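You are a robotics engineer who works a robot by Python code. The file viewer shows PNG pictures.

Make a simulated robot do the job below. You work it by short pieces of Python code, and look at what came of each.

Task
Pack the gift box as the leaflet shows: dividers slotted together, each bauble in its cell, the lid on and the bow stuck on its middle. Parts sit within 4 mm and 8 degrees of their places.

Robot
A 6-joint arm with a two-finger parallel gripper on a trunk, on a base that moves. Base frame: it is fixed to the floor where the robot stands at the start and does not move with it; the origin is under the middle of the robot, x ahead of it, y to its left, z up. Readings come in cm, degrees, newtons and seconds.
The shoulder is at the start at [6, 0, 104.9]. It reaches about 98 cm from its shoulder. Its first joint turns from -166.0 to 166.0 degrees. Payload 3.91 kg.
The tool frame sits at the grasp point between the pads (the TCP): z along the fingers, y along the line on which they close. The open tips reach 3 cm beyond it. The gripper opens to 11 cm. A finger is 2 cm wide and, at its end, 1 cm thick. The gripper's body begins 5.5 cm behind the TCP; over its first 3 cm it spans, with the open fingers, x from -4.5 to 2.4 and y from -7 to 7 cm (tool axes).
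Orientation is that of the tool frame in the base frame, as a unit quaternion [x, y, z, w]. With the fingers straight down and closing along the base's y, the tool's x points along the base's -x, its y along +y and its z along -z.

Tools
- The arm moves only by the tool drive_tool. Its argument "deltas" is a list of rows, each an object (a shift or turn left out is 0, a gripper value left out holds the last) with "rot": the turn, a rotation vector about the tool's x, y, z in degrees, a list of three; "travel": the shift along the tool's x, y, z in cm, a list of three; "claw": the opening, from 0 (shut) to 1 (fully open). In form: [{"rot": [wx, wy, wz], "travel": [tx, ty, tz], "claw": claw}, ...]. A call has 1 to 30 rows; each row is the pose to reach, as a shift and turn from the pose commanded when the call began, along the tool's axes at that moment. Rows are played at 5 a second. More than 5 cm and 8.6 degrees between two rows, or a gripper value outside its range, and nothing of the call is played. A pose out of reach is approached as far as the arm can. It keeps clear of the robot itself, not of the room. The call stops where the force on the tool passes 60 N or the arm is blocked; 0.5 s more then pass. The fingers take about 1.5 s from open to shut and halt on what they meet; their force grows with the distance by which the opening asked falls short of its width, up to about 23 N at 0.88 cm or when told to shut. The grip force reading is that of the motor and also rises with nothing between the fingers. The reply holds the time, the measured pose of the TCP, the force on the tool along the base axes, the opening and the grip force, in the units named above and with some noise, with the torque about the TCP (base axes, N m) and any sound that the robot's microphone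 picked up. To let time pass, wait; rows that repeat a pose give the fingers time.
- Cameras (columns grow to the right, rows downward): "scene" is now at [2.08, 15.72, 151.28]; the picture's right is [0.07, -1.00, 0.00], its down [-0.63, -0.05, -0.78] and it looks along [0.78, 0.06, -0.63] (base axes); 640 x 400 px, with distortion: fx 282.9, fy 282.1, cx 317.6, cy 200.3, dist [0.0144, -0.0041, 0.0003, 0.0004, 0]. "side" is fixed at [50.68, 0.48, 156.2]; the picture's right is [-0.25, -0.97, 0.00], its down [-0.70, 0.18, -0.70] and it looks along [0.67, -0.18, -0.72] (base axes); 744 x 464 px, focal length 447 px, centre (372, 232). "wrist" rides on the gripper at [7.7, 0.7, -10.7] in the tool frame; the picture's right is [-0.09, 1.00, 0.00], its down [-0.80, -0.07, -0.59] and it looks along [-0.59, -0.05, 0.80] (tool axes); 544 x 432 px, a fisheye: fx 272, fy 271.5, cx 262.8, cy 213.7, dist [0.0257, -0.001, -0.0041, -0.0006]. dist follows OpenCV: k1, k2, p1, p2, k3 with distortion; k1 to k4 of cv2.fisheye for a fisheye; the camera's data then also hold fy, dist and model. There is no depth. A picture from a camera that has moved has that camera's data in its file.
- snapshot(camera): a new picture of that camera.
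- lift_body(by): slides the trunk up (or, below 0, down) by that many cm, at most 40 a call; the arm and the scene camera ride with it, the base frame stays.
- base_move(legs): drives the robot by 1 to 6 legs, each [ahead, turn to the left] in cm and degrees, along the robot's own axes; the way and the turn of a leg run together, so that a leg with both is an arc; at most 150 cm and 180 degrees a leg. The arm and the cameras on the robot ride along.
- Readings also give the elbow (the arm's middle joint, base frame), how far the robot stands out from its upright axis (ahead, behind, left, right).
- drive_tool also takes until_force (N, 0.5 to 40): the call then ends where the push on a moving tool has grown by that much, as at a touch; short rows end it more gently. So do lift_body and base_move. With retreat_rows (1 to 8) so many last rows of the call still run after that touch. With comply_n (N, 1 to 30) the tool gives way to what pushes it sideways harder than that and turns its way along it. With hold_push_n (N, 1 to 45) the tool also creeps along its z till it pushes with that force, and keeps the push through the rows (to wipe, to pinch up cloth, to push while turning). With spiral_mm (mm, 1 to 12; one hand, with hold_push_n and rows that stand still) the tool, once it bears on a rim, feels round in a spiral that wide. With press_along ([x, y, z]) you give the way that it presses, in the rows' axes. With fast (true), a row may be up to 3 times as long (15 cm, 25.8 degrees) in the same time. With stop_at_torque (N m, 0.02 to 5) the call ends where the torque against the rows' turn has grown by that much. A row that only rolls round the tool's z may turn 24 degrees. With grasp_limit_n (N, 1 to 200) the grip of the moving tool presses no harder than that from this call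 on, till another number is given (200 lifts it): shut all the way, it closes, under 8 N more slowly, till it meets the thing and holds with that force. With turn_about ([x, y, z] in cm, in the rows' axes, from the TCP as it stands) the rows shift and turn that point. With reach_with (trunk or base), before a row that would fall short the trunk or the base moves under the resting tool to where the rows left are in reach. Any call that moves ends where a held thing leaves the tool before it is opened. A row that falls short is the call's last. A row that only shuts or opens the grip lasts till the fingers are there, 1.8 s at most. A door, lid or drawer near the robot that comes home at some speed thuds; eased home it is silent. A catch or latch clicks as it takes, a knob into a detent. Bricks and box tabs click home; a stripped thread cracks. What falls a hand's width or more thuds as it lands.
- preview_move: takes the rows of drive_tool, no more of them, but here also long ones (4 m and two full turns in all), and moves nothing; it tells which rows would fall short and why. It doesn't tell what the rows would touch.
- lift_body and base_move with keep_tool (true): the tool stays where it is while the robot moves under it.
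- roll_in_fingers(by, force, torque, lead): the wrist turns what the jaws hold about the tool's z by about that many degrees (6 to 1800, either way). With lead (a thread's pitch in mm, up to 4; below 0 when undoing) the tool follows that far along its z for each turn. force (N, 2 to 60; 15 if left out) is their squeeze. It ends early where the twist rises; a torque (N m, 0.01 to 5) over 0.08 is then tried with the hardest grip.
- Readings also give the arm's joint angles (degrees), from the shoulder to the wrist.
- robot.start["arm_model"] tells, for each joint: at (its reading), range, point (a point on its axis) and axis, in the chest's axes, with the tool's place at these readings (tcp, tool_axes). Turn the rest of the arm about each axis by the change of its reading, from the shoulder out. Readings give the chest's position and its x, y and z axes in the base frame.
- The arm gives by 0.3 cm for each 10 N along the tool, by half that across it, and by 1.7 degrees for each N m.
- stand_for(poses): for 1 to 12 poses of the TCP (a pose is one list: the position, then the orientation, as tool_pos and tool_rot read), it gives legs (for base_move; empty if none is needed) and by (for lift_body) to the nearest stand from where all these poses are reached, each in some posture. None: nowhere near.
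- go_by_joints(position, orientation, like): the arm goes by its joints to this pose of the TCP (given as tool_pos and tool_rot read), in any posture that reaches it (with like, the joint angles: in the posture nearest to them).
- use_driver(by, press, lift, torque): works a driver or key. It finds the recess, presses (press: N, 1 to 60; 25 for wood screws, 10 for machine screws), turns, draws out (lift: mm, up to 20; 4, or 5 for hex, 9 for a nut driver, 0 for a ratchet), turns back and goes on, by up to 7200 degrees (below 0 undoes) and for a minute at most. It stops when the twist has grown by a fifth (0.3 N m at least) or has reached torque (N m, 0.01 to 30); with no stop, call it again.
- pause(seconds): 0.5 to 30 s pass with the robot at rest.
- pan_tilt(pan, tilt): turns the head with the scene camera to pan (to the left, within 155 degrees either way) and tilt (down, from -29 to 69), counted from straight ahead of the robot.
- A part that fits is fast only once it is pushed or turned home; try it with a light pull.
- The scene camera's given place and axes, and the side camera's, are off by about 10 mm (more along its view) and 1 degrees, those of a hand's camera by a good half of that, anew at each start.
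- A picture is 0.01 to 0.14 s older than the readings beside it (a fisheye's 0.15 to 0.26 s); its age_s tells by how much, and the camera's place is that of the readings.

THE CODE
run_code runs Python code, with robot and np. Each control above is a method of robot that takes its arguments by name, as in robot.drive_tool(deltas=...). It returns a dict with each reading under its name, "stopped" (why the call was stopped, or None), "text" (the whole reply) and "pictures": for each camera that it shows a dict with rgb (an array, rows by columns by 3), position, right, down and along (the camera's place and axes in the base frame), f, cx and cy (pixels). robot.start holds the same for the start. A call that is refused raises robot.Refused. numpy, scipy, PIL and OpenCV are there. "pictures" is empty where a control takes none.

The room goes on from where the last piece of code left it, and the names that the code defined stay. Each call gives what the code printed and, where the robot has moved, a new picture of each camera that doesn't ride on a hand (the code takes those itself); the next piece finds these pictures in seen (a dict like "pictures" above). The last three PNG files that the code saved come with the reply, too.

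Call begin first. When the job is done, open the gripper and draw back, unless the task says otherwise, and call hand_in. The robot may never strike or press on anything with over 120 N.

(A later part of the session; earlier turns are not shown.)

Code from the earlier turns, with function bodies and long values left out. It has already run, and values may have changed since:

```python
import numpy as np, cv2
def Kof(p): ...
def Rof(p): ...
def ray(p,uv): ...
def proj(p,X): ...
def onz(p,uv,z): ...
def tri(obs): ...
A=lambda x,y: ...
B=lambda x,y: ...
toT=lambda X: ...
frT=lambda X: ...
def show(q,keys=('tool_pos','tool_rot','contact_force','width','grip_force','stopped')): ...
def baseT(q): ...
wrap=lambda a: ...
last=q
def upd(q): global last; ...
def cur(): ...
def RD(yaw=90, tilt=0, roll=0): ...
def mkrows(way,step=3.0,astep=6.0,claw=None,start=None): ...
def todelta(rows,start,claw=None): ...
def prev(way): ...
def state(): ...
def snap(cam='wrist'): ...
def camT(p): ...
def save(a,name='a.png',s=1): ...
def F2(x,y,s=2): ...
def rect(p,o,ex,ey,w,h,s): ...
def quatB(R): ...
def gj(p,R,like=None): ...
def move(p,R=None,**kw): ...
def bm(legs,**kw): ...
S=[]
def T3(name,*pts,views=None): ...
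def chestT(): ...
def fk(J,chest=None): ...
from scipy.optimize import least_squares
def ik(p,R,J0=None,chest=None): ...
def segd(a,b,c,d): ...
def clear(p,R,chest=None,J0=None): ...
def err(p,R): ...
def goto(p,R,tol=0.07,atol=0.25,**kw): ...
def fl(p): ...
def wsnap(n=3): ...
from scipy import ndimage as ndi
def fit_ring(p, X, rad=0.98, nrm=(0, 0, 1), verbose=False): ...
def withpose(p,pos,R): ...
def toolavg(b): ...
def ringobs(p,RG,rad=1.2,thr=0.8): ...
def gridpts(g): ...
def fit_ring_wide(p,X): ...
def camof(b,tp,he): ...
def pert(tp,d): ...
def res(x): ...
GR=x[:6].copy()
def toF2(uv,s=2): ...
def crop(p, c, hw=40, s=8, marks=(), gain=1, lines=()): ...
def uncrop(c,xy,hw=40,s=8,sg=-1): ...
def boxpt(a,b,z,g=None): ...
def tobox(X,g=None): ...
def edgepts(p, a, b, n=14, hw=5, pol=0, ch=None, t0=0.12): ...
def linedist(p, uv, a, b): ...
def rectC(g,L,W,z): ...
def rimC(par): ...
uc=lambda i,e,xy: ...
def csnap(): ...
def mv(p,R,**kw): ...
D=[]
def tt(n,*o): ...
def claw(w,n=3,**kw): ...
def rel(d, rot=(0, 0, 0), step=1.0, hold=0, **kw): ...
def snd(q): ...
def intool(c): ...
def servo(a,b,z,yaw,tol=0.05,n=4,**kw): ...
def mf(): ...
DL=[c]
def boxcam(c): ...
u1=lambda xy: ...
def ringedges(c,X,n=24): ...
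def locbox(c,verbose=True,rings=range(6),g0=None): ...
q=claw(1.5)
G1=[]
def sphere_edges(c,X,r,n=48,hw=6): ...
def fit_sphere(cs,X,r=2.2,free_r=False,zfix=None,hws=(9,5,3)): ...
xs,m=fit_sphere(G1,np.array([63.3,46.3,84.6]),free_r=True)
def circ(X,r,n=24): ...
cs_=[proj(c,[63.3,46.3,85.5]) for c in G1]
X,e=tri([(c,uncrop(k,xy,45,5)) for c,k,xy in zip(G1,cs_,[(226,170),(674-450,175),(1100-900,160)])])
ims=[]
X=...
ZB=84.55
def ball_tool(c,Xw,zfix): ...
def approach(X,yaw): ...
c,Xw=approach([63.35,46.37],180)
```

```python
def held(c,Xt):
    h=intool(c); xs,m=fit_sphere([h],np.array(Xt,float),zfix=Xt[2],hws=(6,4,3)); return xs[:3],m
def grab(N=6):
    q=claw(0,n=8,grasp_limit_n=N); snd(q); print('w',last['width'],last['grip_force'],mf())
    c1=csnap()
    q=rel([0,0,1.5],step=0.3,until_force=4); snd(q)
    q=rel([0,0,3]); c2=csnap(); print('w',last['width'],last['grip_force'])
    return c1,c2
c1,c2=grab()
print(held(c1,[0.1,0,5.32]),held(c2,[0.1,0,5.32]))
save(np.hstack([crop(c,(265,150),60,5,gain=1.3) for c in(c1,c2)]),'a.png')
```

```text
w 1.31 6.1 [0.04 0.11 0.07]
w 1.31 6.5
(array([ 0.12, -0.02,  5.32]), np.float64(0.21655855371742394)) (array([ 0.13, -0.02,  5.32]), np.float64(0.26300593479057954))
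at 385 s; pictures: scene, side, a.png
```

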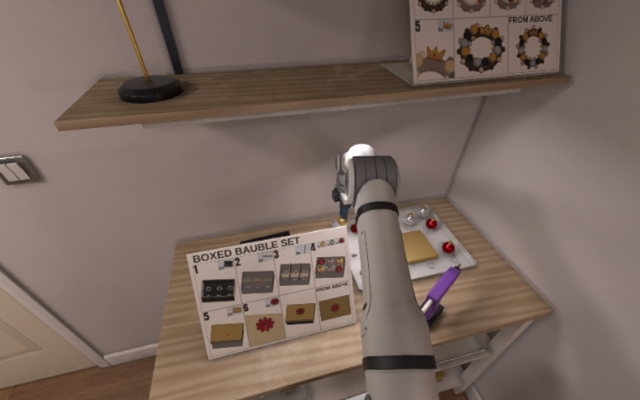

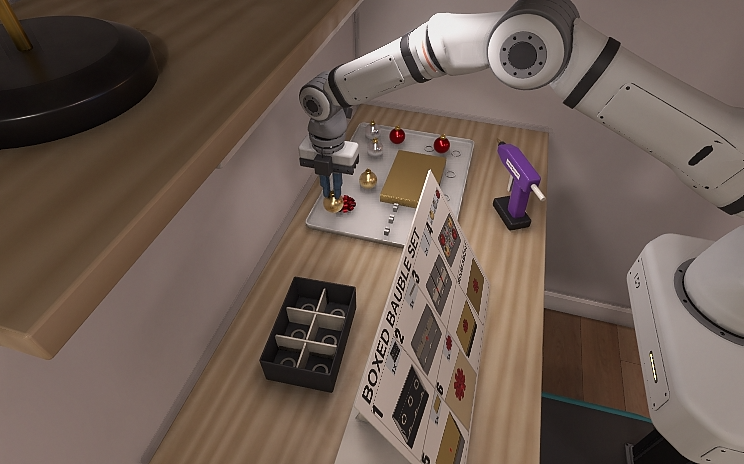

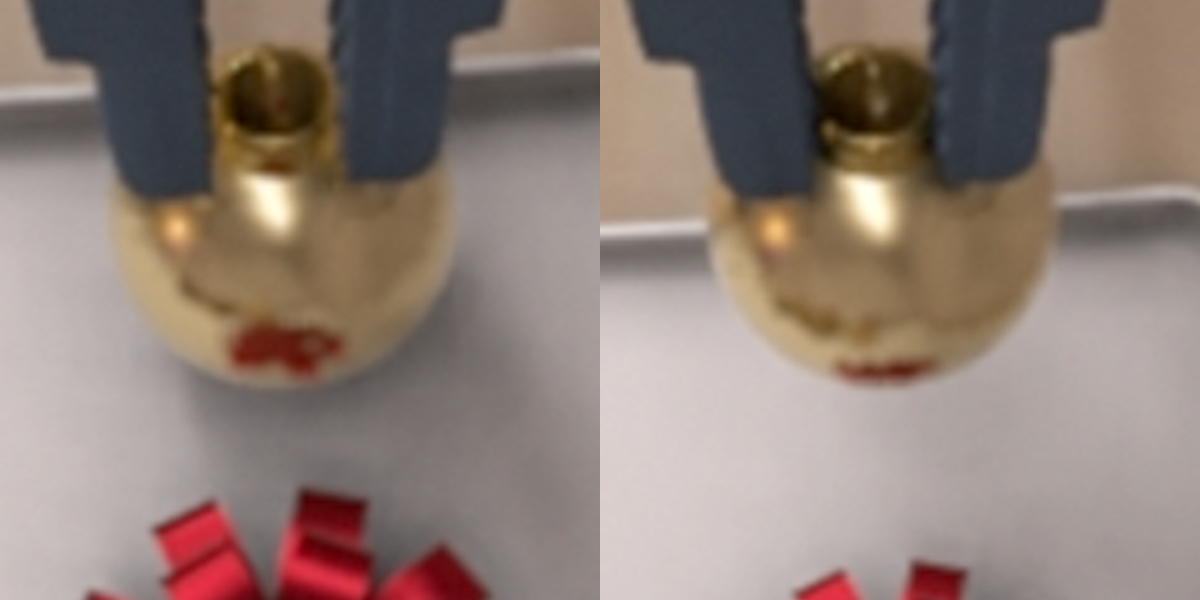

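```python
def overcell(i,j,Xt,yaw=180):
    a,b=i*GR[4],j*GR[5]/2; R=RD(yaw+GR[3]); o=RD(yaw)@np.array([Xt[0],Xt[1],0]); a-=o[0]; b-=o[1]
    mv(boxpt(a,b,96.6),R,via=[(boxpt(a,b,98.5),R)],step=2.0)
    c=servo(a,b,96.5,yaw,tol=0.12,n=2)
    Xt2,m=held(c,Xt); print('held',Xt2,round(m,2))
    q=rel([0,0,-5.9],step=0.6,until_force=2.5)
    if q['stopped']: return csnap()
    c=servo(a,b,90.5,yaw,tol=0.05,n=4,until_force=2.5)
    return c
Xt=held(c2,[0.1,0,5.32])[0]
rel([0,0,4],step=2); mv([48,42,98.5],RD(180),step=2)
c=overcell(-1,-1,Xt)
save(crop(c,(265,130),(130,110),4,gain=1.6),'a.png')
```

```text
rings [(0, 18), (1, 24), (2, 12), (3, 13), (4, 24)] rim [(0, 15), (2, 17), (3, 12)] shift [ 0.01  0.08  0.02 -0.03] med 0.38 tool in box [-6.04 -2.89 96.5 ] yaw 179.74 z axis [-0.33 -0.42]
held [0.18 0.05 5.32] 0.64
rings [(0, 13), (1, 21), (4, 24)] rim [(0, 14), (2, 17), (3, 12)] shift [ 0.05  0.08  0.01 -0.04] med 0.4 tool in box [-6.1  -3.03 90.51] yaw 179.79 z axis [-0.2  -0.04]
at 402 s; pictures: scene, side, a.png
```

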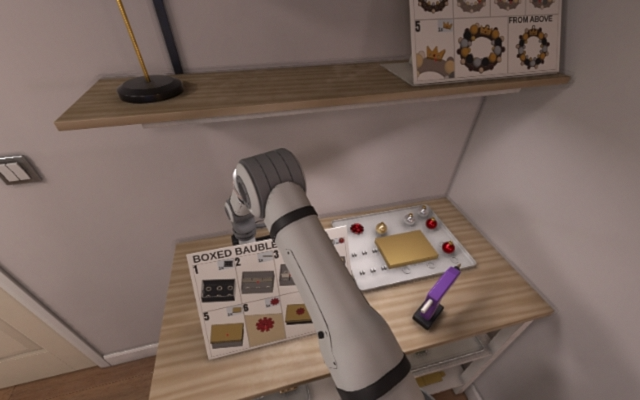

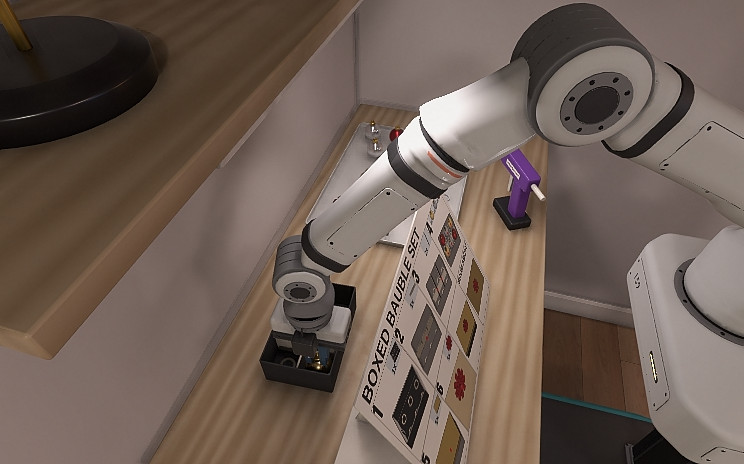

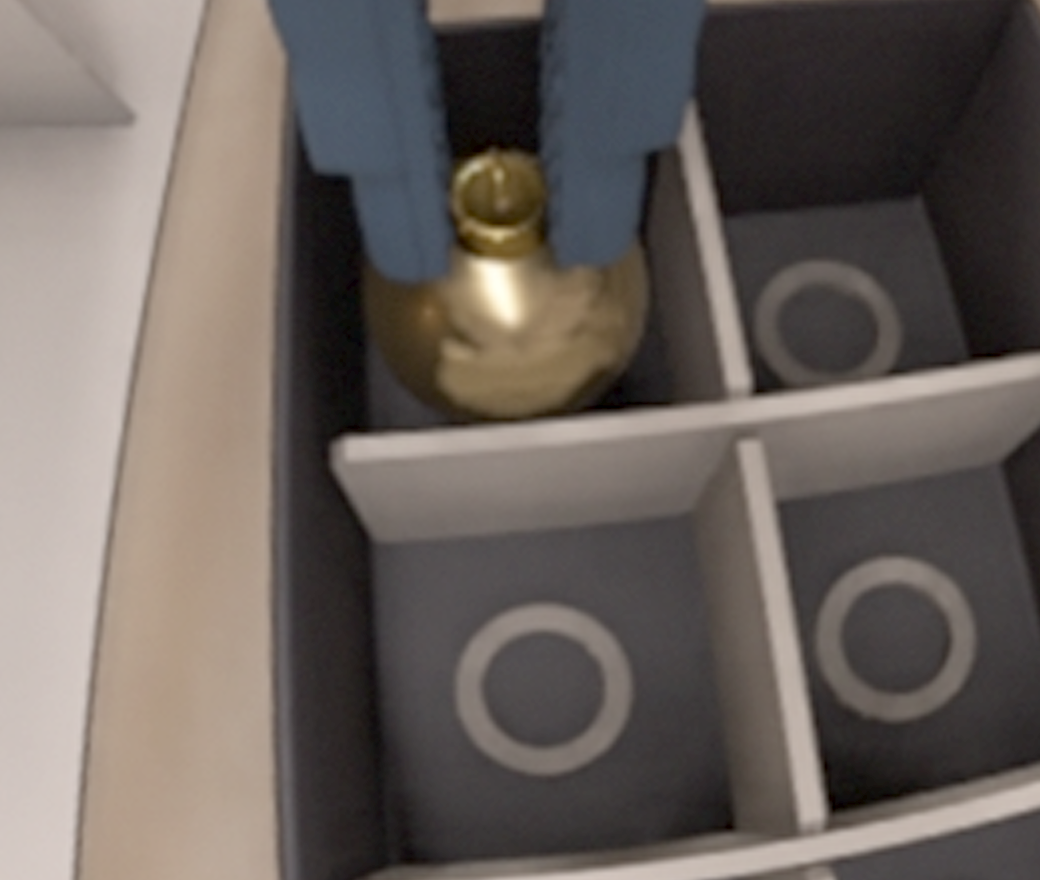

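```python
def setdown(Xt,maxd=0.95):
    q=rel([0,0,-maxd],step=0.06,until_force=1.5); snd(q); F=mf()
    c=csnap(); g,tb,_=locbox(c); print('F',F); return c,tb,F
c,tb,F=setdown(Xt); save(crop(c,(265,130),(130,110),4,gain=1.6),'a.png')
```

```text
STOP stopped in row 12: the force on the tool changed by as much as was asked; the commanded pose now lies on the row's line, as far along as the tool got
rings [(0, 12), (1, 20), (4, 24)] rim [(0, 14), (2, 17), (3, 12)] shift [-0.    0.15  0.02 -0.05] med 0.32 tool in box [-6.05 -3.   89.95] yaw 179.78 z axis [-0.16  0.02]
F [-0.21 -0.01  1.28]
at 406 s; pictures: scene, side, a.png
```

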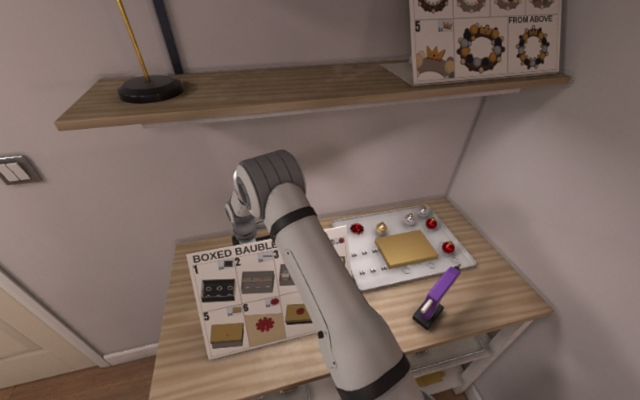

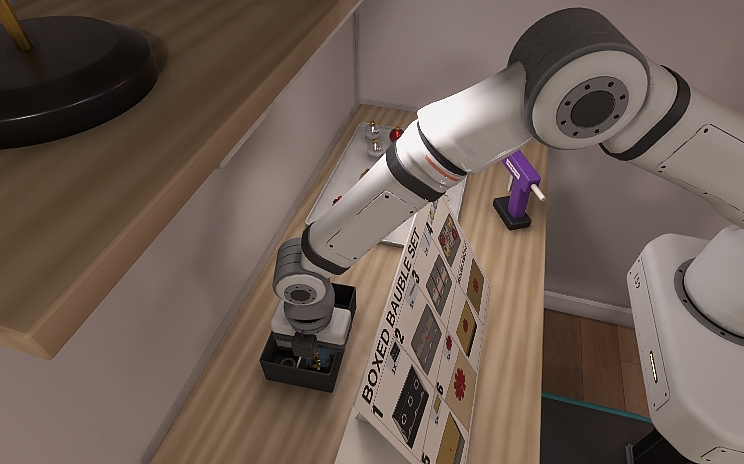

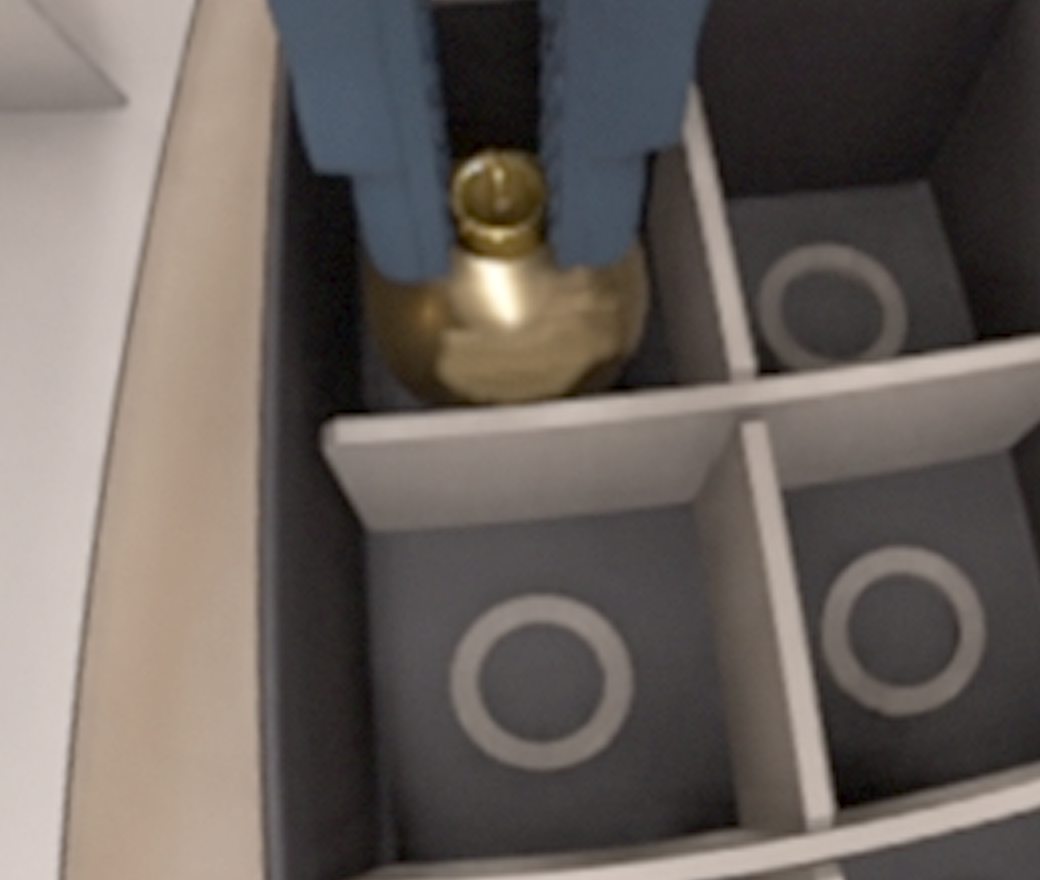

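```python
def letgo():
    q=claw(2.2,n=4); snd(q); c1=csnap()
    q=rel([0,0,1.5],step=0.4); q=rel([0,0,5],step=1.5); snd(q); return c1
def checkcell(c,i,j,s=8):
    b=boxcam(c); X=boxpt(i*GR[4],j*GR[5]/2,84.62)
    return crop(b,proj(b,X+[0,0,1]),32,s,gain=1.5,marks=list(proj(b,circ(X+[0,0,2.8],0.66,12))))
c1=letgo()
mv(boxpt(-1.5,-2,95.5),RD(180+GR[3])); c2=csnap()
save(np.hstack([checkcell(c1,-1,-1),checkcell(c2,-1,-1)]),'b.png')
for p in ([78.3,42.4,89.8],[91.3,44.1,89.8],[97.8,27.4,89.8]): clear(p,RD(180))
```

```text
[78.3 42.4 89.8] J [  27.   71.    0.   51.    0.   58. -116.] err 0.0 leaf: fore 19.6 hand 27.9 elbow [ 64.  13. 127.] wrist [ 78.  42. 110.]
[91.3 44.1 89.8] J [  35.   90.    0.   11.    0.   76. -124.] err 2.79 leaf: fore 20.0 hand 37.0 elbow [ 69.  11. 114.] wrist [ 89.  41. 110.]
[97.8 27.4 89.8] J [  47.   70.    0.   54.    0.   56. -136.] err 0.0 leaf: fore 33.3 hand 41.8 elbow [ 74.   5. 128.] wrist [ 98.  27. 110.]
at 412 s; pictures: scene, side, b.png
```

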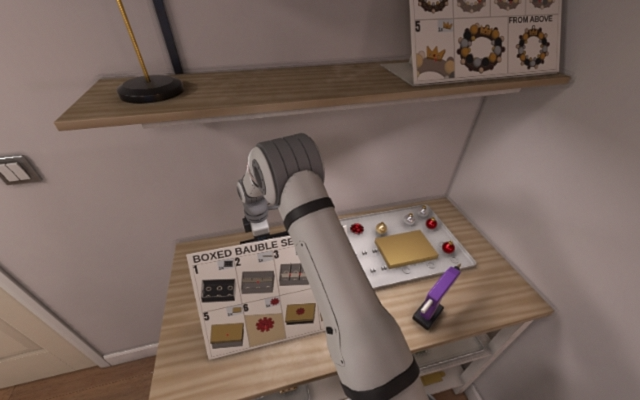

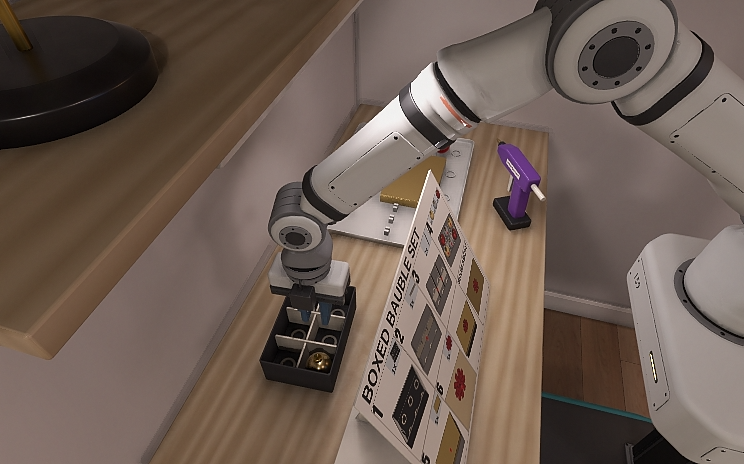

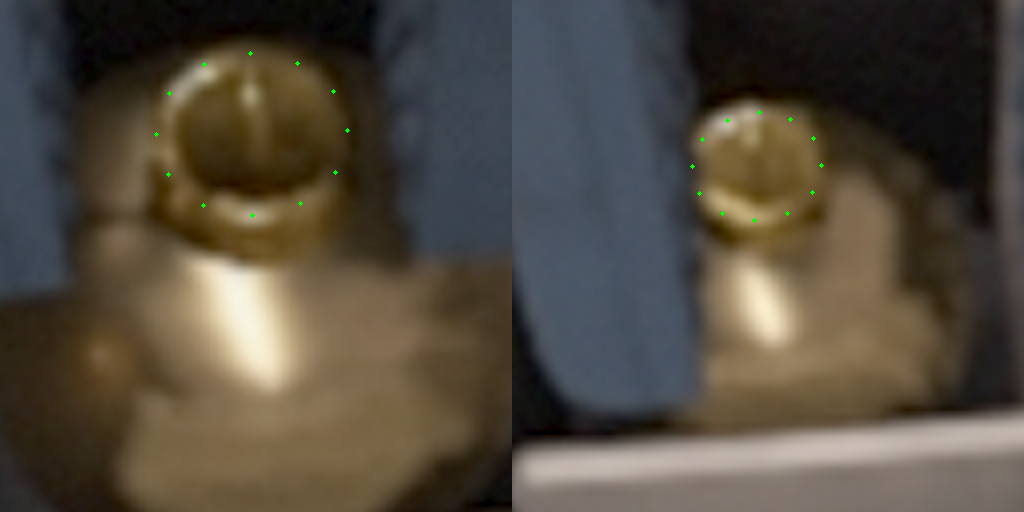

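```python
def fetch(X,yaw=180):
    c,Xw=approach(X,yaw); p,R=c['tool']; Xt=R.T@(Xw-p)
    if abs(Xt[1])>0.12 or abs(Xt[0])>0.35 or abs(Xt[2]-5.3)>0.13:
        rel(R@np.array([Xt[0],Xt[1],Xt[2]-5.3]),until_force=2.5); c=csnap(); Xw,Xt,m=ball_tool(c,Xw,ZB); print('again',Xt)
    c1,c2=grab(); a,b=held(c1,Xt),held(c2,Xt); print(a,b)
    save(np.hstack([crop(k,(265,150),60,4,gain=1.3) for k in(c,c1,c2)]),'a.png')
    return b[0]
mv([50,42,98],RD(180)); mv([78.3,42.4,96],RD(180))
Xt=fetch([78.3,42.4])
```

```text
ball [78.26 42.44 84.55] tool [-0.11 -0.06  7.35] 0.22
ball [78.23 42.34 84.55] tool [0.02 0.02 7.34] 0.22
down [78.25 42.46 89.72] ball [78.27 42.4  84.55] tool [0.04 0.03 5.18] 0.31
w 1.37 3.7 [-0.04  0.01  1.34]
w 1.37 3.6
(array([0.09, 0.02, 5.18]), np.float64(0.23672291856433914)) (array([0.08, 0.02, 5.18]), np.float64(0.02269193993352392))
at 432 s; pictures: scene, side, a.png
```

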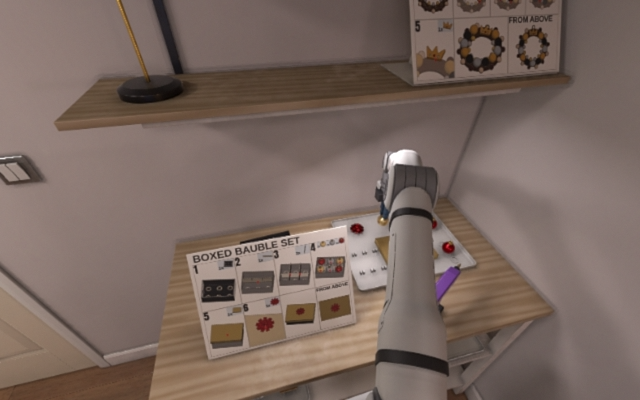

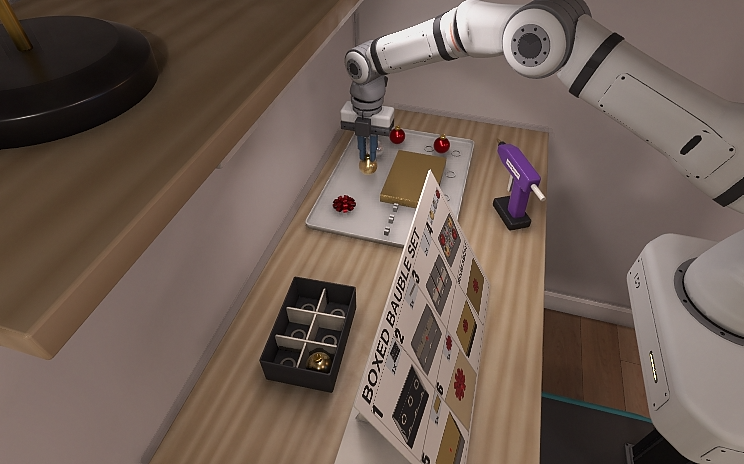

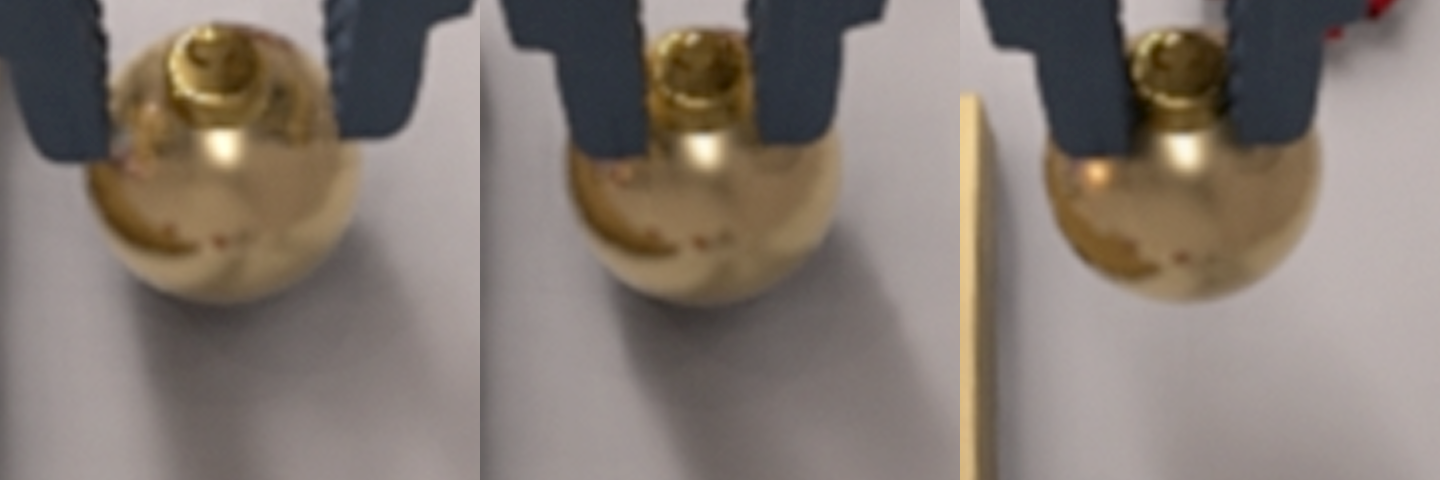

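```python
claw(0,n=4,grasp_limit_n=6); print(last['width'],last['grip_force'])
def deliver(i,j,Xt,yaw=180):
    c=overcell(i,j,Xt,yaw); im0=crop(c,(265,130),(110,110),3,gain=1.6)
    if abs(c['tool'][0][2]-90.5)>0.5: print('not down'); save(im0,'a.png'); return
    c,tb,F=setdown(Xt,maxd=1.1)
    save(np.hstack([im0,crop(c,(265,130),(110,110),3,gain=1.6)]),'a.png')
    if abs(tb[2]-Xt[2]-84.6)<0.25:
        c1=letgo(); c2=csnap(); save(np.hstack([checkcell(c1,i,j),checkcell(c2,i,j)]),'b.png')
    else: print('height off, still holding')
rel([0,0,3],step=2); mv([52,42.5,98.5],RD(180),step=2)
deliver(1,1,Xt)
```

```text
1.37 4.0
rings [(2, 18), (4, 18), (5, 22)] rim [(0, 17)] shift [-0.07  0.02 -0.06 -0.03] med 0.4 tool in box [ 5.8   2.91 96.73] yaw -179.9 z axis [0.33 0.1 ]
held [ 0.03 -0.03  5.18] 0.71
rings [(5, 15)] rim [(0, 10), (2, 5)] shift [0.04 0.01 0.08 0.  ] med 0.27 tool in box [ 5.76  2.98 90.51] yaw -179.84 z axis [-0.06  0.24]
STOP stopped in row 14: the force on the tool changed by as much as was asked; the commanded pose now lies on the row's line, as far along as the tool got
rings [(5, 13)] rim [(0, 8), (2, 5)] shift [ 0.06  0.03  0.12 -0.1 ] med 0.31 tool in box [ 5.83  2.99 89.85] yaw -179.78 z axis [-0.06  0.23]
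F [ 0.06 -0.37  0.68]
at 457 s; pictures: scene, side, a.png, b.png
```

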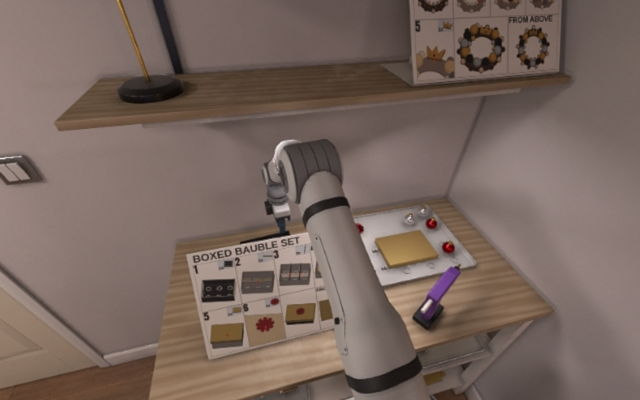

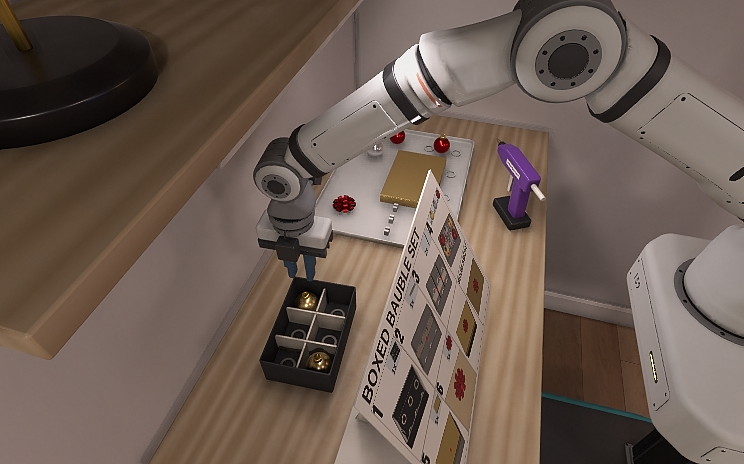

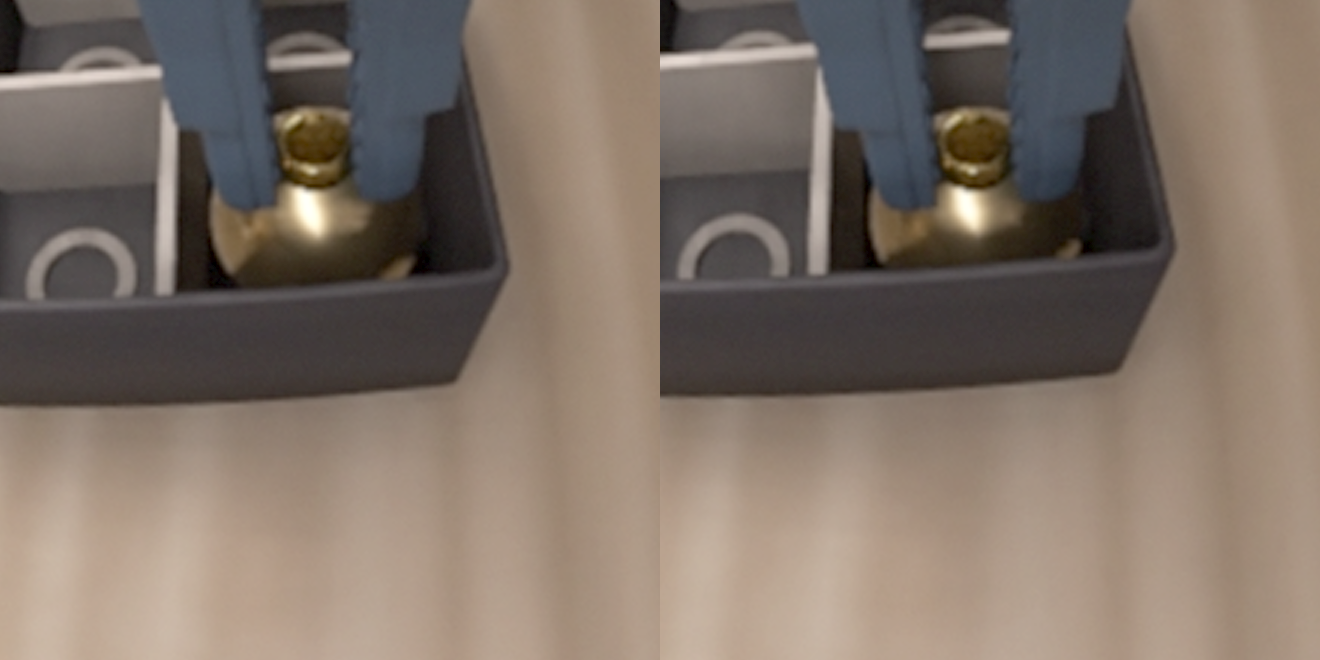

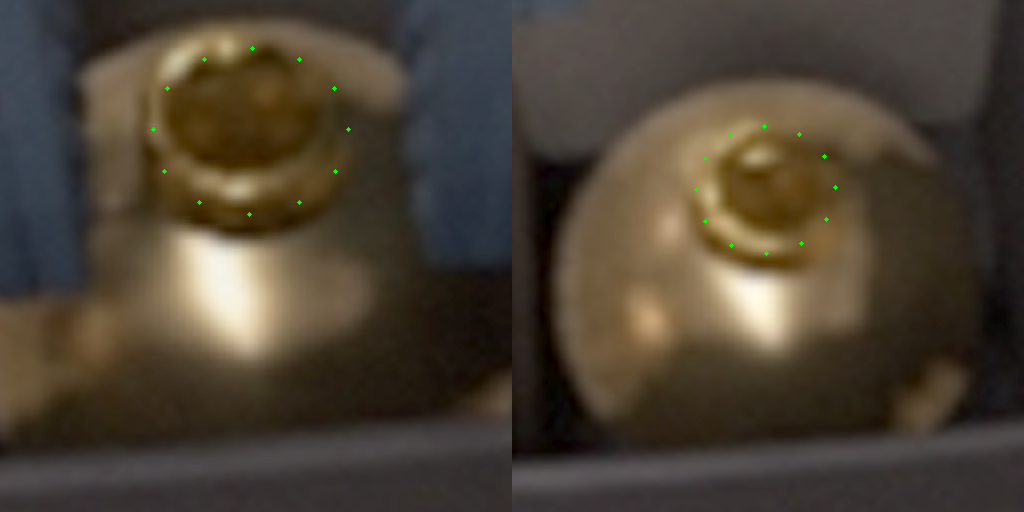

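```python
ZB=84.58
mv([55,42,98.5],RD(180)); mv([97.8,27.4,96],RD(160),via=[([80,38,98.5],RD(170))])
Xt=fetch([97.8,27.4],160)
```

```text
ball [97.8  27.26 84.58] tool [0.   0.15 7.27] 0.05
ball [97.81 27.27 84.4 ] tool [ 0.03 -0.09  7.47] 0.03
ball [97.82 27.27 84.4 ] tool [ 0.03 -0.08  7.45] 0.03
down [97.78 27.31 89.91] ball [97.91 27.27 84.44] tool [ 0.14 -0.02  5.47] 0.24
again [0.03 0.   5.34]
w 1.32 5.8 [-0.   -0.44  0.36]
w 1.32 6.4
(array([0.03, 0.01, 5.34]), np.float64(0.24886860828389779)) (array([0.08, 0.  , 5.34]), np.float64(0.2385324965708031))
at 479 s; pictures: scene, side, a.png
```

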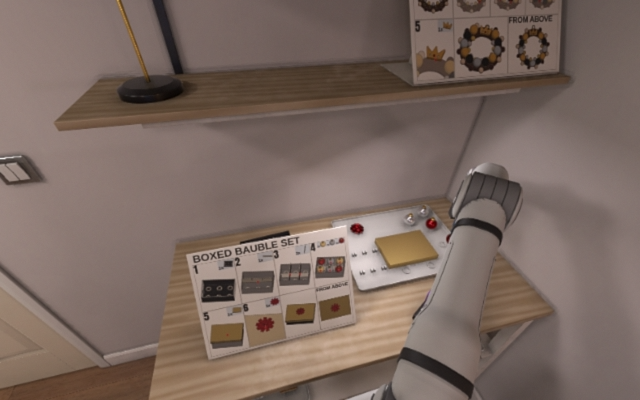

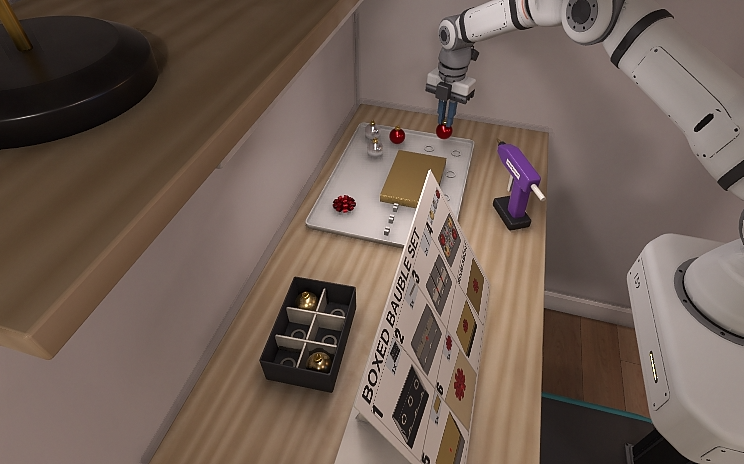

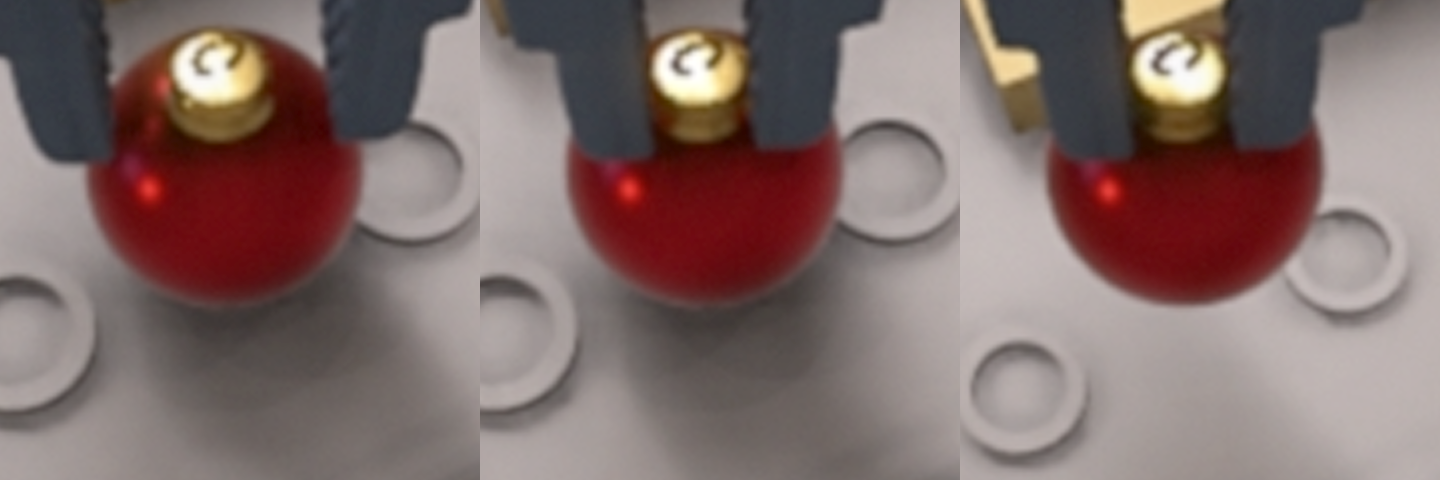

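```python
_fs=fit_sphere
def fit_sphere(cs,X,r=2.2,free_r=False,zfix=None,hws=(9,5,3)):
    if zfix is None: return _fs(cs,X,r,free_r,zfix,hws)
    x0=np.array(X[:2],float)
    for hw in hws:
        E=[(c,ray(c,sphere_edges(c,np.r_[x0,zfix],r,hw=hw))) for c in cs]
        def f(x):
            o=[]
            for c,dd in E:
                d=np.r_[x,zfix]-c['position'];L=np.linalg.norm(d)
                o.append((np.arccos(dd@d/L)-np.arcsin(r/L))*272/0.4)
            return np.concatenate(o)
        s=least_squares(f,x0,loss='cauchy');x0=s.x
    return np.r_[x0,zfix,r],np.median(abs(s.fun))*.4
Xt=held(csnap(),[0.08,0,5.28])[0]; print(Xt)
rel([0,0,4],step=2); mv([52,42.5,98.5],RD(180),via=[([78,40,98.5],RD(170))],step=2)
deliver(-1,1,Xt)
```

```text
[0.1  0.   5.28]
rings [(0, 10), (1, 24), (4, 24)] rim [(0, 15), (2, 4), (3, 11)] shift [ 0.05  0.01 -0.07 -0.09] med 0.4 tool in box [-6.07  2.95 96.48] yaw -179.72 z axis [ 0.16 -0.13]
held [ 0.09 -0.04  5.28] 0.49
rings [(1, 24), (4, 24)] rim [(0, 14), (2, 15), (3, 12)] shift [0.02 0.05 0.01 0.05] med 0.17 tool in box [-6.09  2.99 90.44] yaw -179.74 z axis [ 0.22 -0.18]
STOP stopped in row 12: the force on the tool changed by as much as was asked; the commanded pose now lies on the row's line, as far along as the tool got
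rings [(1, 24), (4, 23)] rim [(0, 14), (2, 15), (3, 12)] shift [0.05 0.06 0.07 0.04] med 0.3 tool in box [-6.03  3.   89.87] yaw -179.74 z axis [ 0.19 -0.18]
F [-0.12 -0.41  0.83]
at 510 s; pictures: scene, side, a.png, b.png
```

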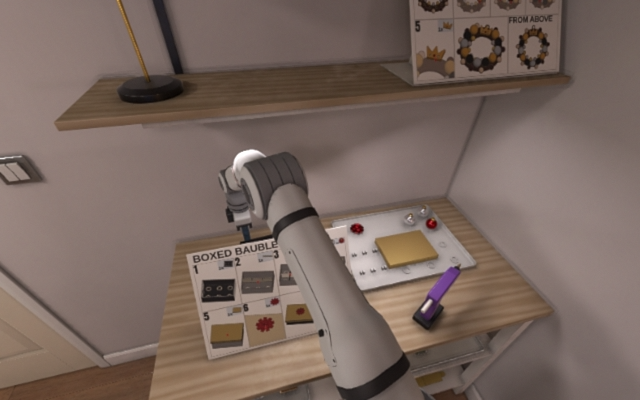

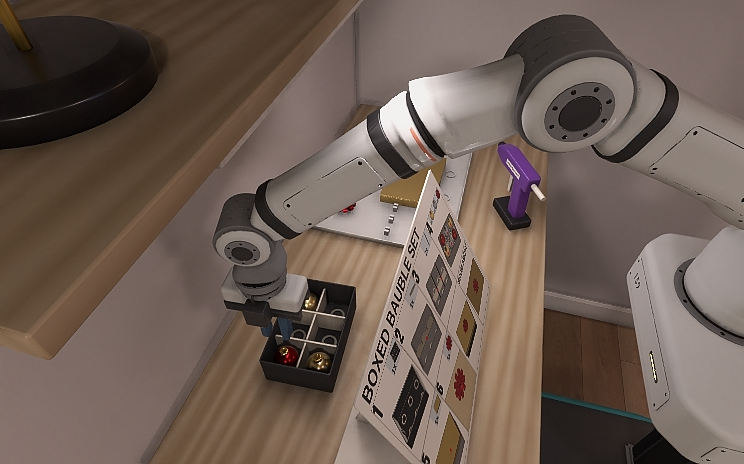

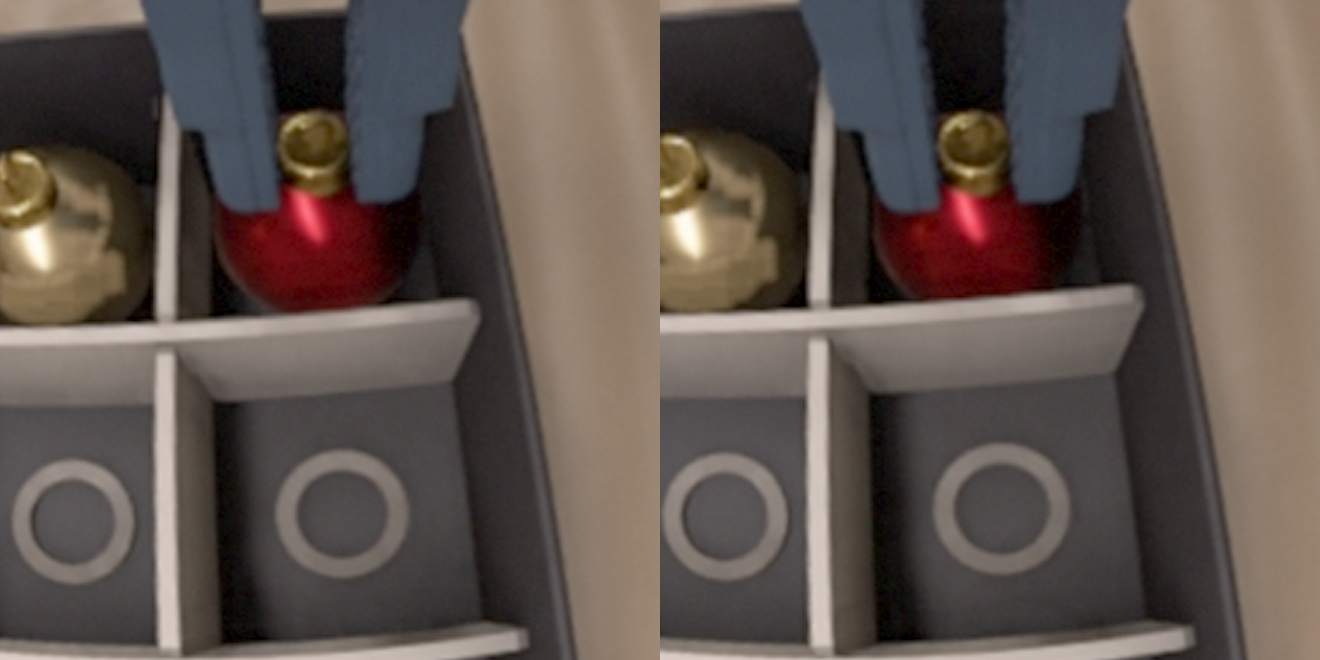

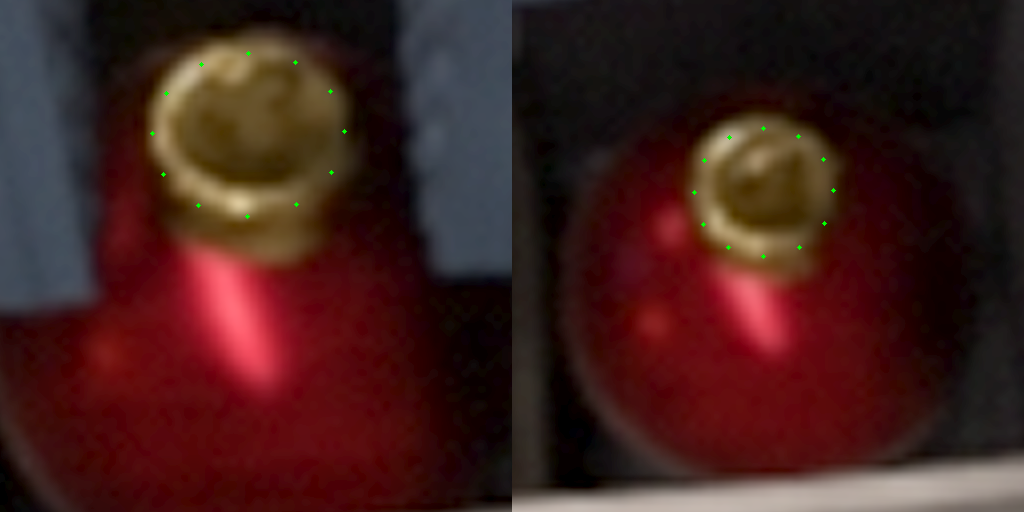

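```python
def park(R=None,z=115):
    # from over the box or tray, round the leaflet's right end, to in front of the chest
    p,Rc=cur(); R=Rc if R is None else R; b=baseT(last)
    if p[1]>24:
        if p[0]<68: mv([max(p[0],40),42,100],Rc,step=2); mv([70,40,101],R,step=2.5)
        mv([max(70,min(cur()[0][0],85)),22,z-3],R,via=[([max(70,min(cur()[0][0],85)),32,106],R)],step=2.5)
    mv([max(b[0],66),14,z],R,step=2.5); mv([b[0],b[1]+42,z],R,step=2.5)
def shift_to(u,v=-28.6):
    b=baseT(last); bm([[-39-b[1],0],[0,wrap(180-b[2])]]); b=baseT(last)
    bm([[b[0]-u-1.7,0],[0,wrap(90-b[2])]]); b=baseT(last)
    if abs(wrap(90-b[2]))>2: bm([[0,wrap(90-b[2])]]); b=baseT(last)
    bm([[v-b[1],0]])
park(RD(90)); state(); shift_to(76); state()
```

```text
T [ 46.57  13.52 114.94] z [ 0.  0. -1.] y [-1.   -0.01  0.  ] F [ 0.37 -0.25  0.9 ] w 2.21 0.0 J [1.1, 3.6, 0.0, 128.9, 0.1, 47.4, -0.4] elb [ 46.94 -16.65 157.53]
base [ 46.83 -37.22 178.4 ] 
base [ 75.   -37.64  85.5 ] 
base [ 75.23 -37.84  90.  ] 
base [ 74.83 -28.57  90.  ] 
T [ 75.73  13.65 114.9 ] z [-0. -0. -1.] y [-1.    0.02  0.  ] F [-0.07  1.12 -0.8 ] w 2.21 0.1 J [1.2, 3.6, 0.0, 128.9, 0.1, 47.5, -0.5] elb [ 75.17 -16.12 157.58]
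at 540 s; pictures: scene, side
```

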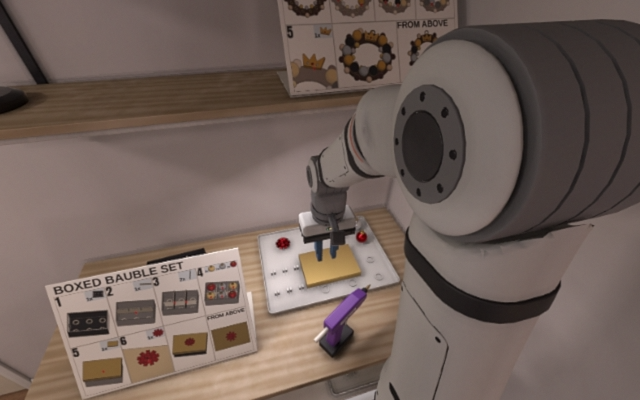

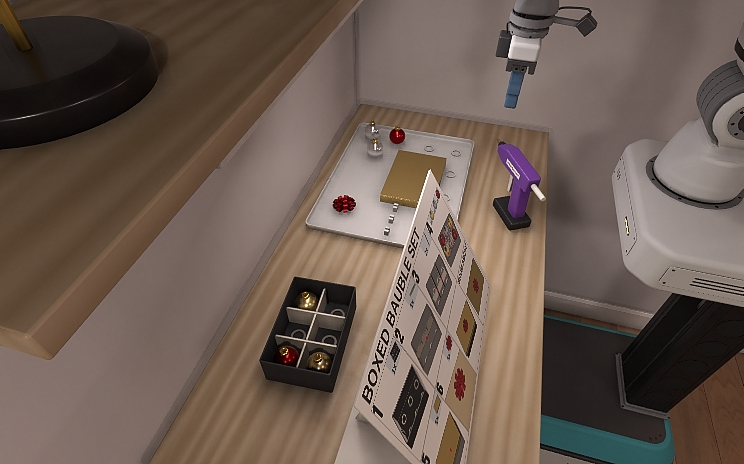

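```python
G=gridpts(GR)
for p,y in ((G[5],0),(G[5],180),(G[4],180),([98.6,39.8],180),([91.3,44.1],180),([99.1,47.1],180)): clear([p[0],p[1],89.8],RD(y))
mv([80,28,107],RD(110)); mv([98.6,39.8,96],RD(150),via=[([90,36,101],RD(130))])
Xt=fetch([98.6,39.8],150)
```

```text
[39.97 37.57 89.8 ] J [-30.  67.   0.  62.  -0.  51. 120.] err 0.0 leaf: fore 9.6 hand 12.0 elbow [ 56.  11. 130.] wrist [ 40.  38. 110.]
[39.97 37.57 89.8 ] J [-30.  67.   0.  62.  -0.  51. -60.] err 0.0 leaf: fore 9.6 hand 12.0 elbow [ 56.  11. 130.] wrist [ 40.  38. 110.]
[34.07 37.15 89.8 ] J [-35.  71.   0.  51.  -0.  57. -55.] err 0.0 leaf: fore 8.7 hand 11.6 elbow [ 53.  10. 127.] wrist [ 34.  37. 110.]
[98.6 39.8 89.8] J [  21.   62.    0.   71.    0.   46. -111.] err 0.0 leaf: fore 40.7 hand 44.9 elbow [ 88.  12. 133.] wrist [ 99.  40. 110.]
[91.3 44.1 89.8] J [  14.   65.    0.   65.    0.   49. -104.] err 0.0 leaf: fore 35.2 hand 39.9 elbow [ 84.  14. 131.] wrist [ 91.  44. 110.]
[99.1 47.1 89.8] J [  19.   74.    0.   46.    0.   60. -109.] err 0.0 leaf: fore 37.6 hand 48.2 elbow [ 88.  15. 125.] wrist [ 99.  47. 110.]
ball [98.72 39.85 84.58] tool [-0.15 -0.06  7.55] 0.02
ball [98.7  39.89 84.58] tool [0.03 0.04 7.46] 0.26
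down [98.6  39.92 89.89] ball [98.74 39.91 84.58] tool [ 0.13 -0.07  5.31] 0.23
w 1.35 6.1 [-0.05 -0.36  0.69]
w 1.35 6.7
(array([ 0.16, -0.02,  5.31]), np.float64(0.22655564695313446)) (array([ 0.19, -0.02,  5.31]), np.float64(0.2372094853780804))
at 559 s; pictures: scene, side, a.png
```

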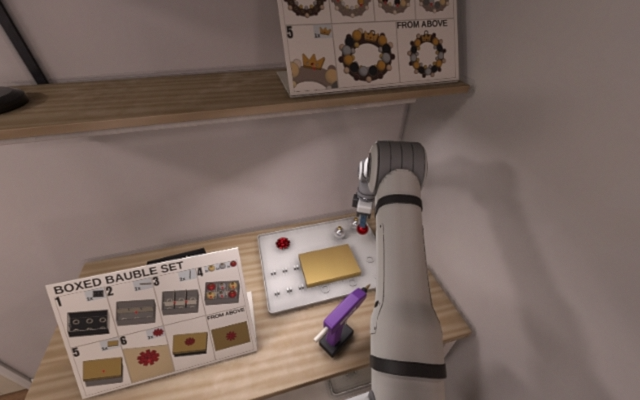

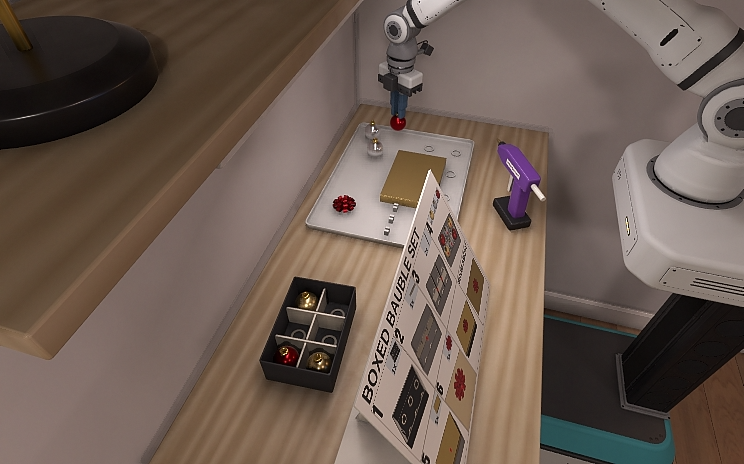

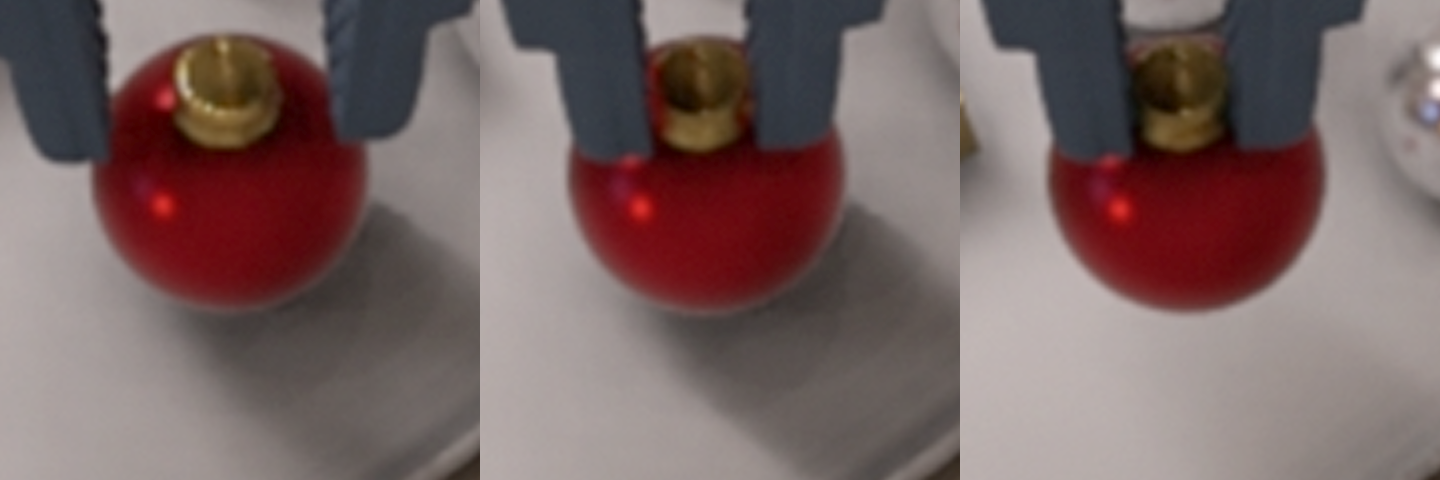

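```python
rel([0,0,4],step=2); mv([75,41,98.5],RD(90),step=2); mv([66,41,98.5],RD(4),step=2); mv([48,40,98.5],RD(4),step=2)
c=csnap(); locbox(c); 
deliver(1,-1,Xt,yaw=0)
```

```text
rings [(5, 24)] rim [(0, 7), (1, 15)] shift [-0.03  0.03 -0.15  0.02] med 0.14 tool in box [14.24 -1.01 98.63] yaw -0.27 z axis [-0.35 -0.21]
rings [(1, 24), (4, 24), (5, 15)] rim [(0, 15), (1, 12), (2, 15)] shift [ 0.02  0.12  0.05 -0.03] med 0.37 tool in box [ 6.18 -2.96 96.58] yaw 0.2 z axis [0.23 0.16]
held [ 0.23 -0.05  5.31] 0.57
rings [(1, 23), (4, 24)] rim [(0, 15), (1, 12), (2, 15)] shift [-0.06  0.05  0.02 -0.03] med 0.37 tool in box [ 6.06 -2.97 90.46] yaw 0.22 z axis [-0.15  0.25]
STOP stopped in row 13: the force on the tool changed by as much as was asked; the commanded pose now lies on the row's line, as far along as the tool got
rings [(1, 22), (4, 24)] rim [(0, 15), (1, 12), (2, 15)] shift [-0.02  0.01  0.07 -0.03] med 0.36 tool in box [ 6.07 -3.04 89.96] yaw 0.21 z axis [-0.18  0.25]
F [-0.39  0.1   1.13]
at 592 s; pictures: scene, side, a.png, b.png
```

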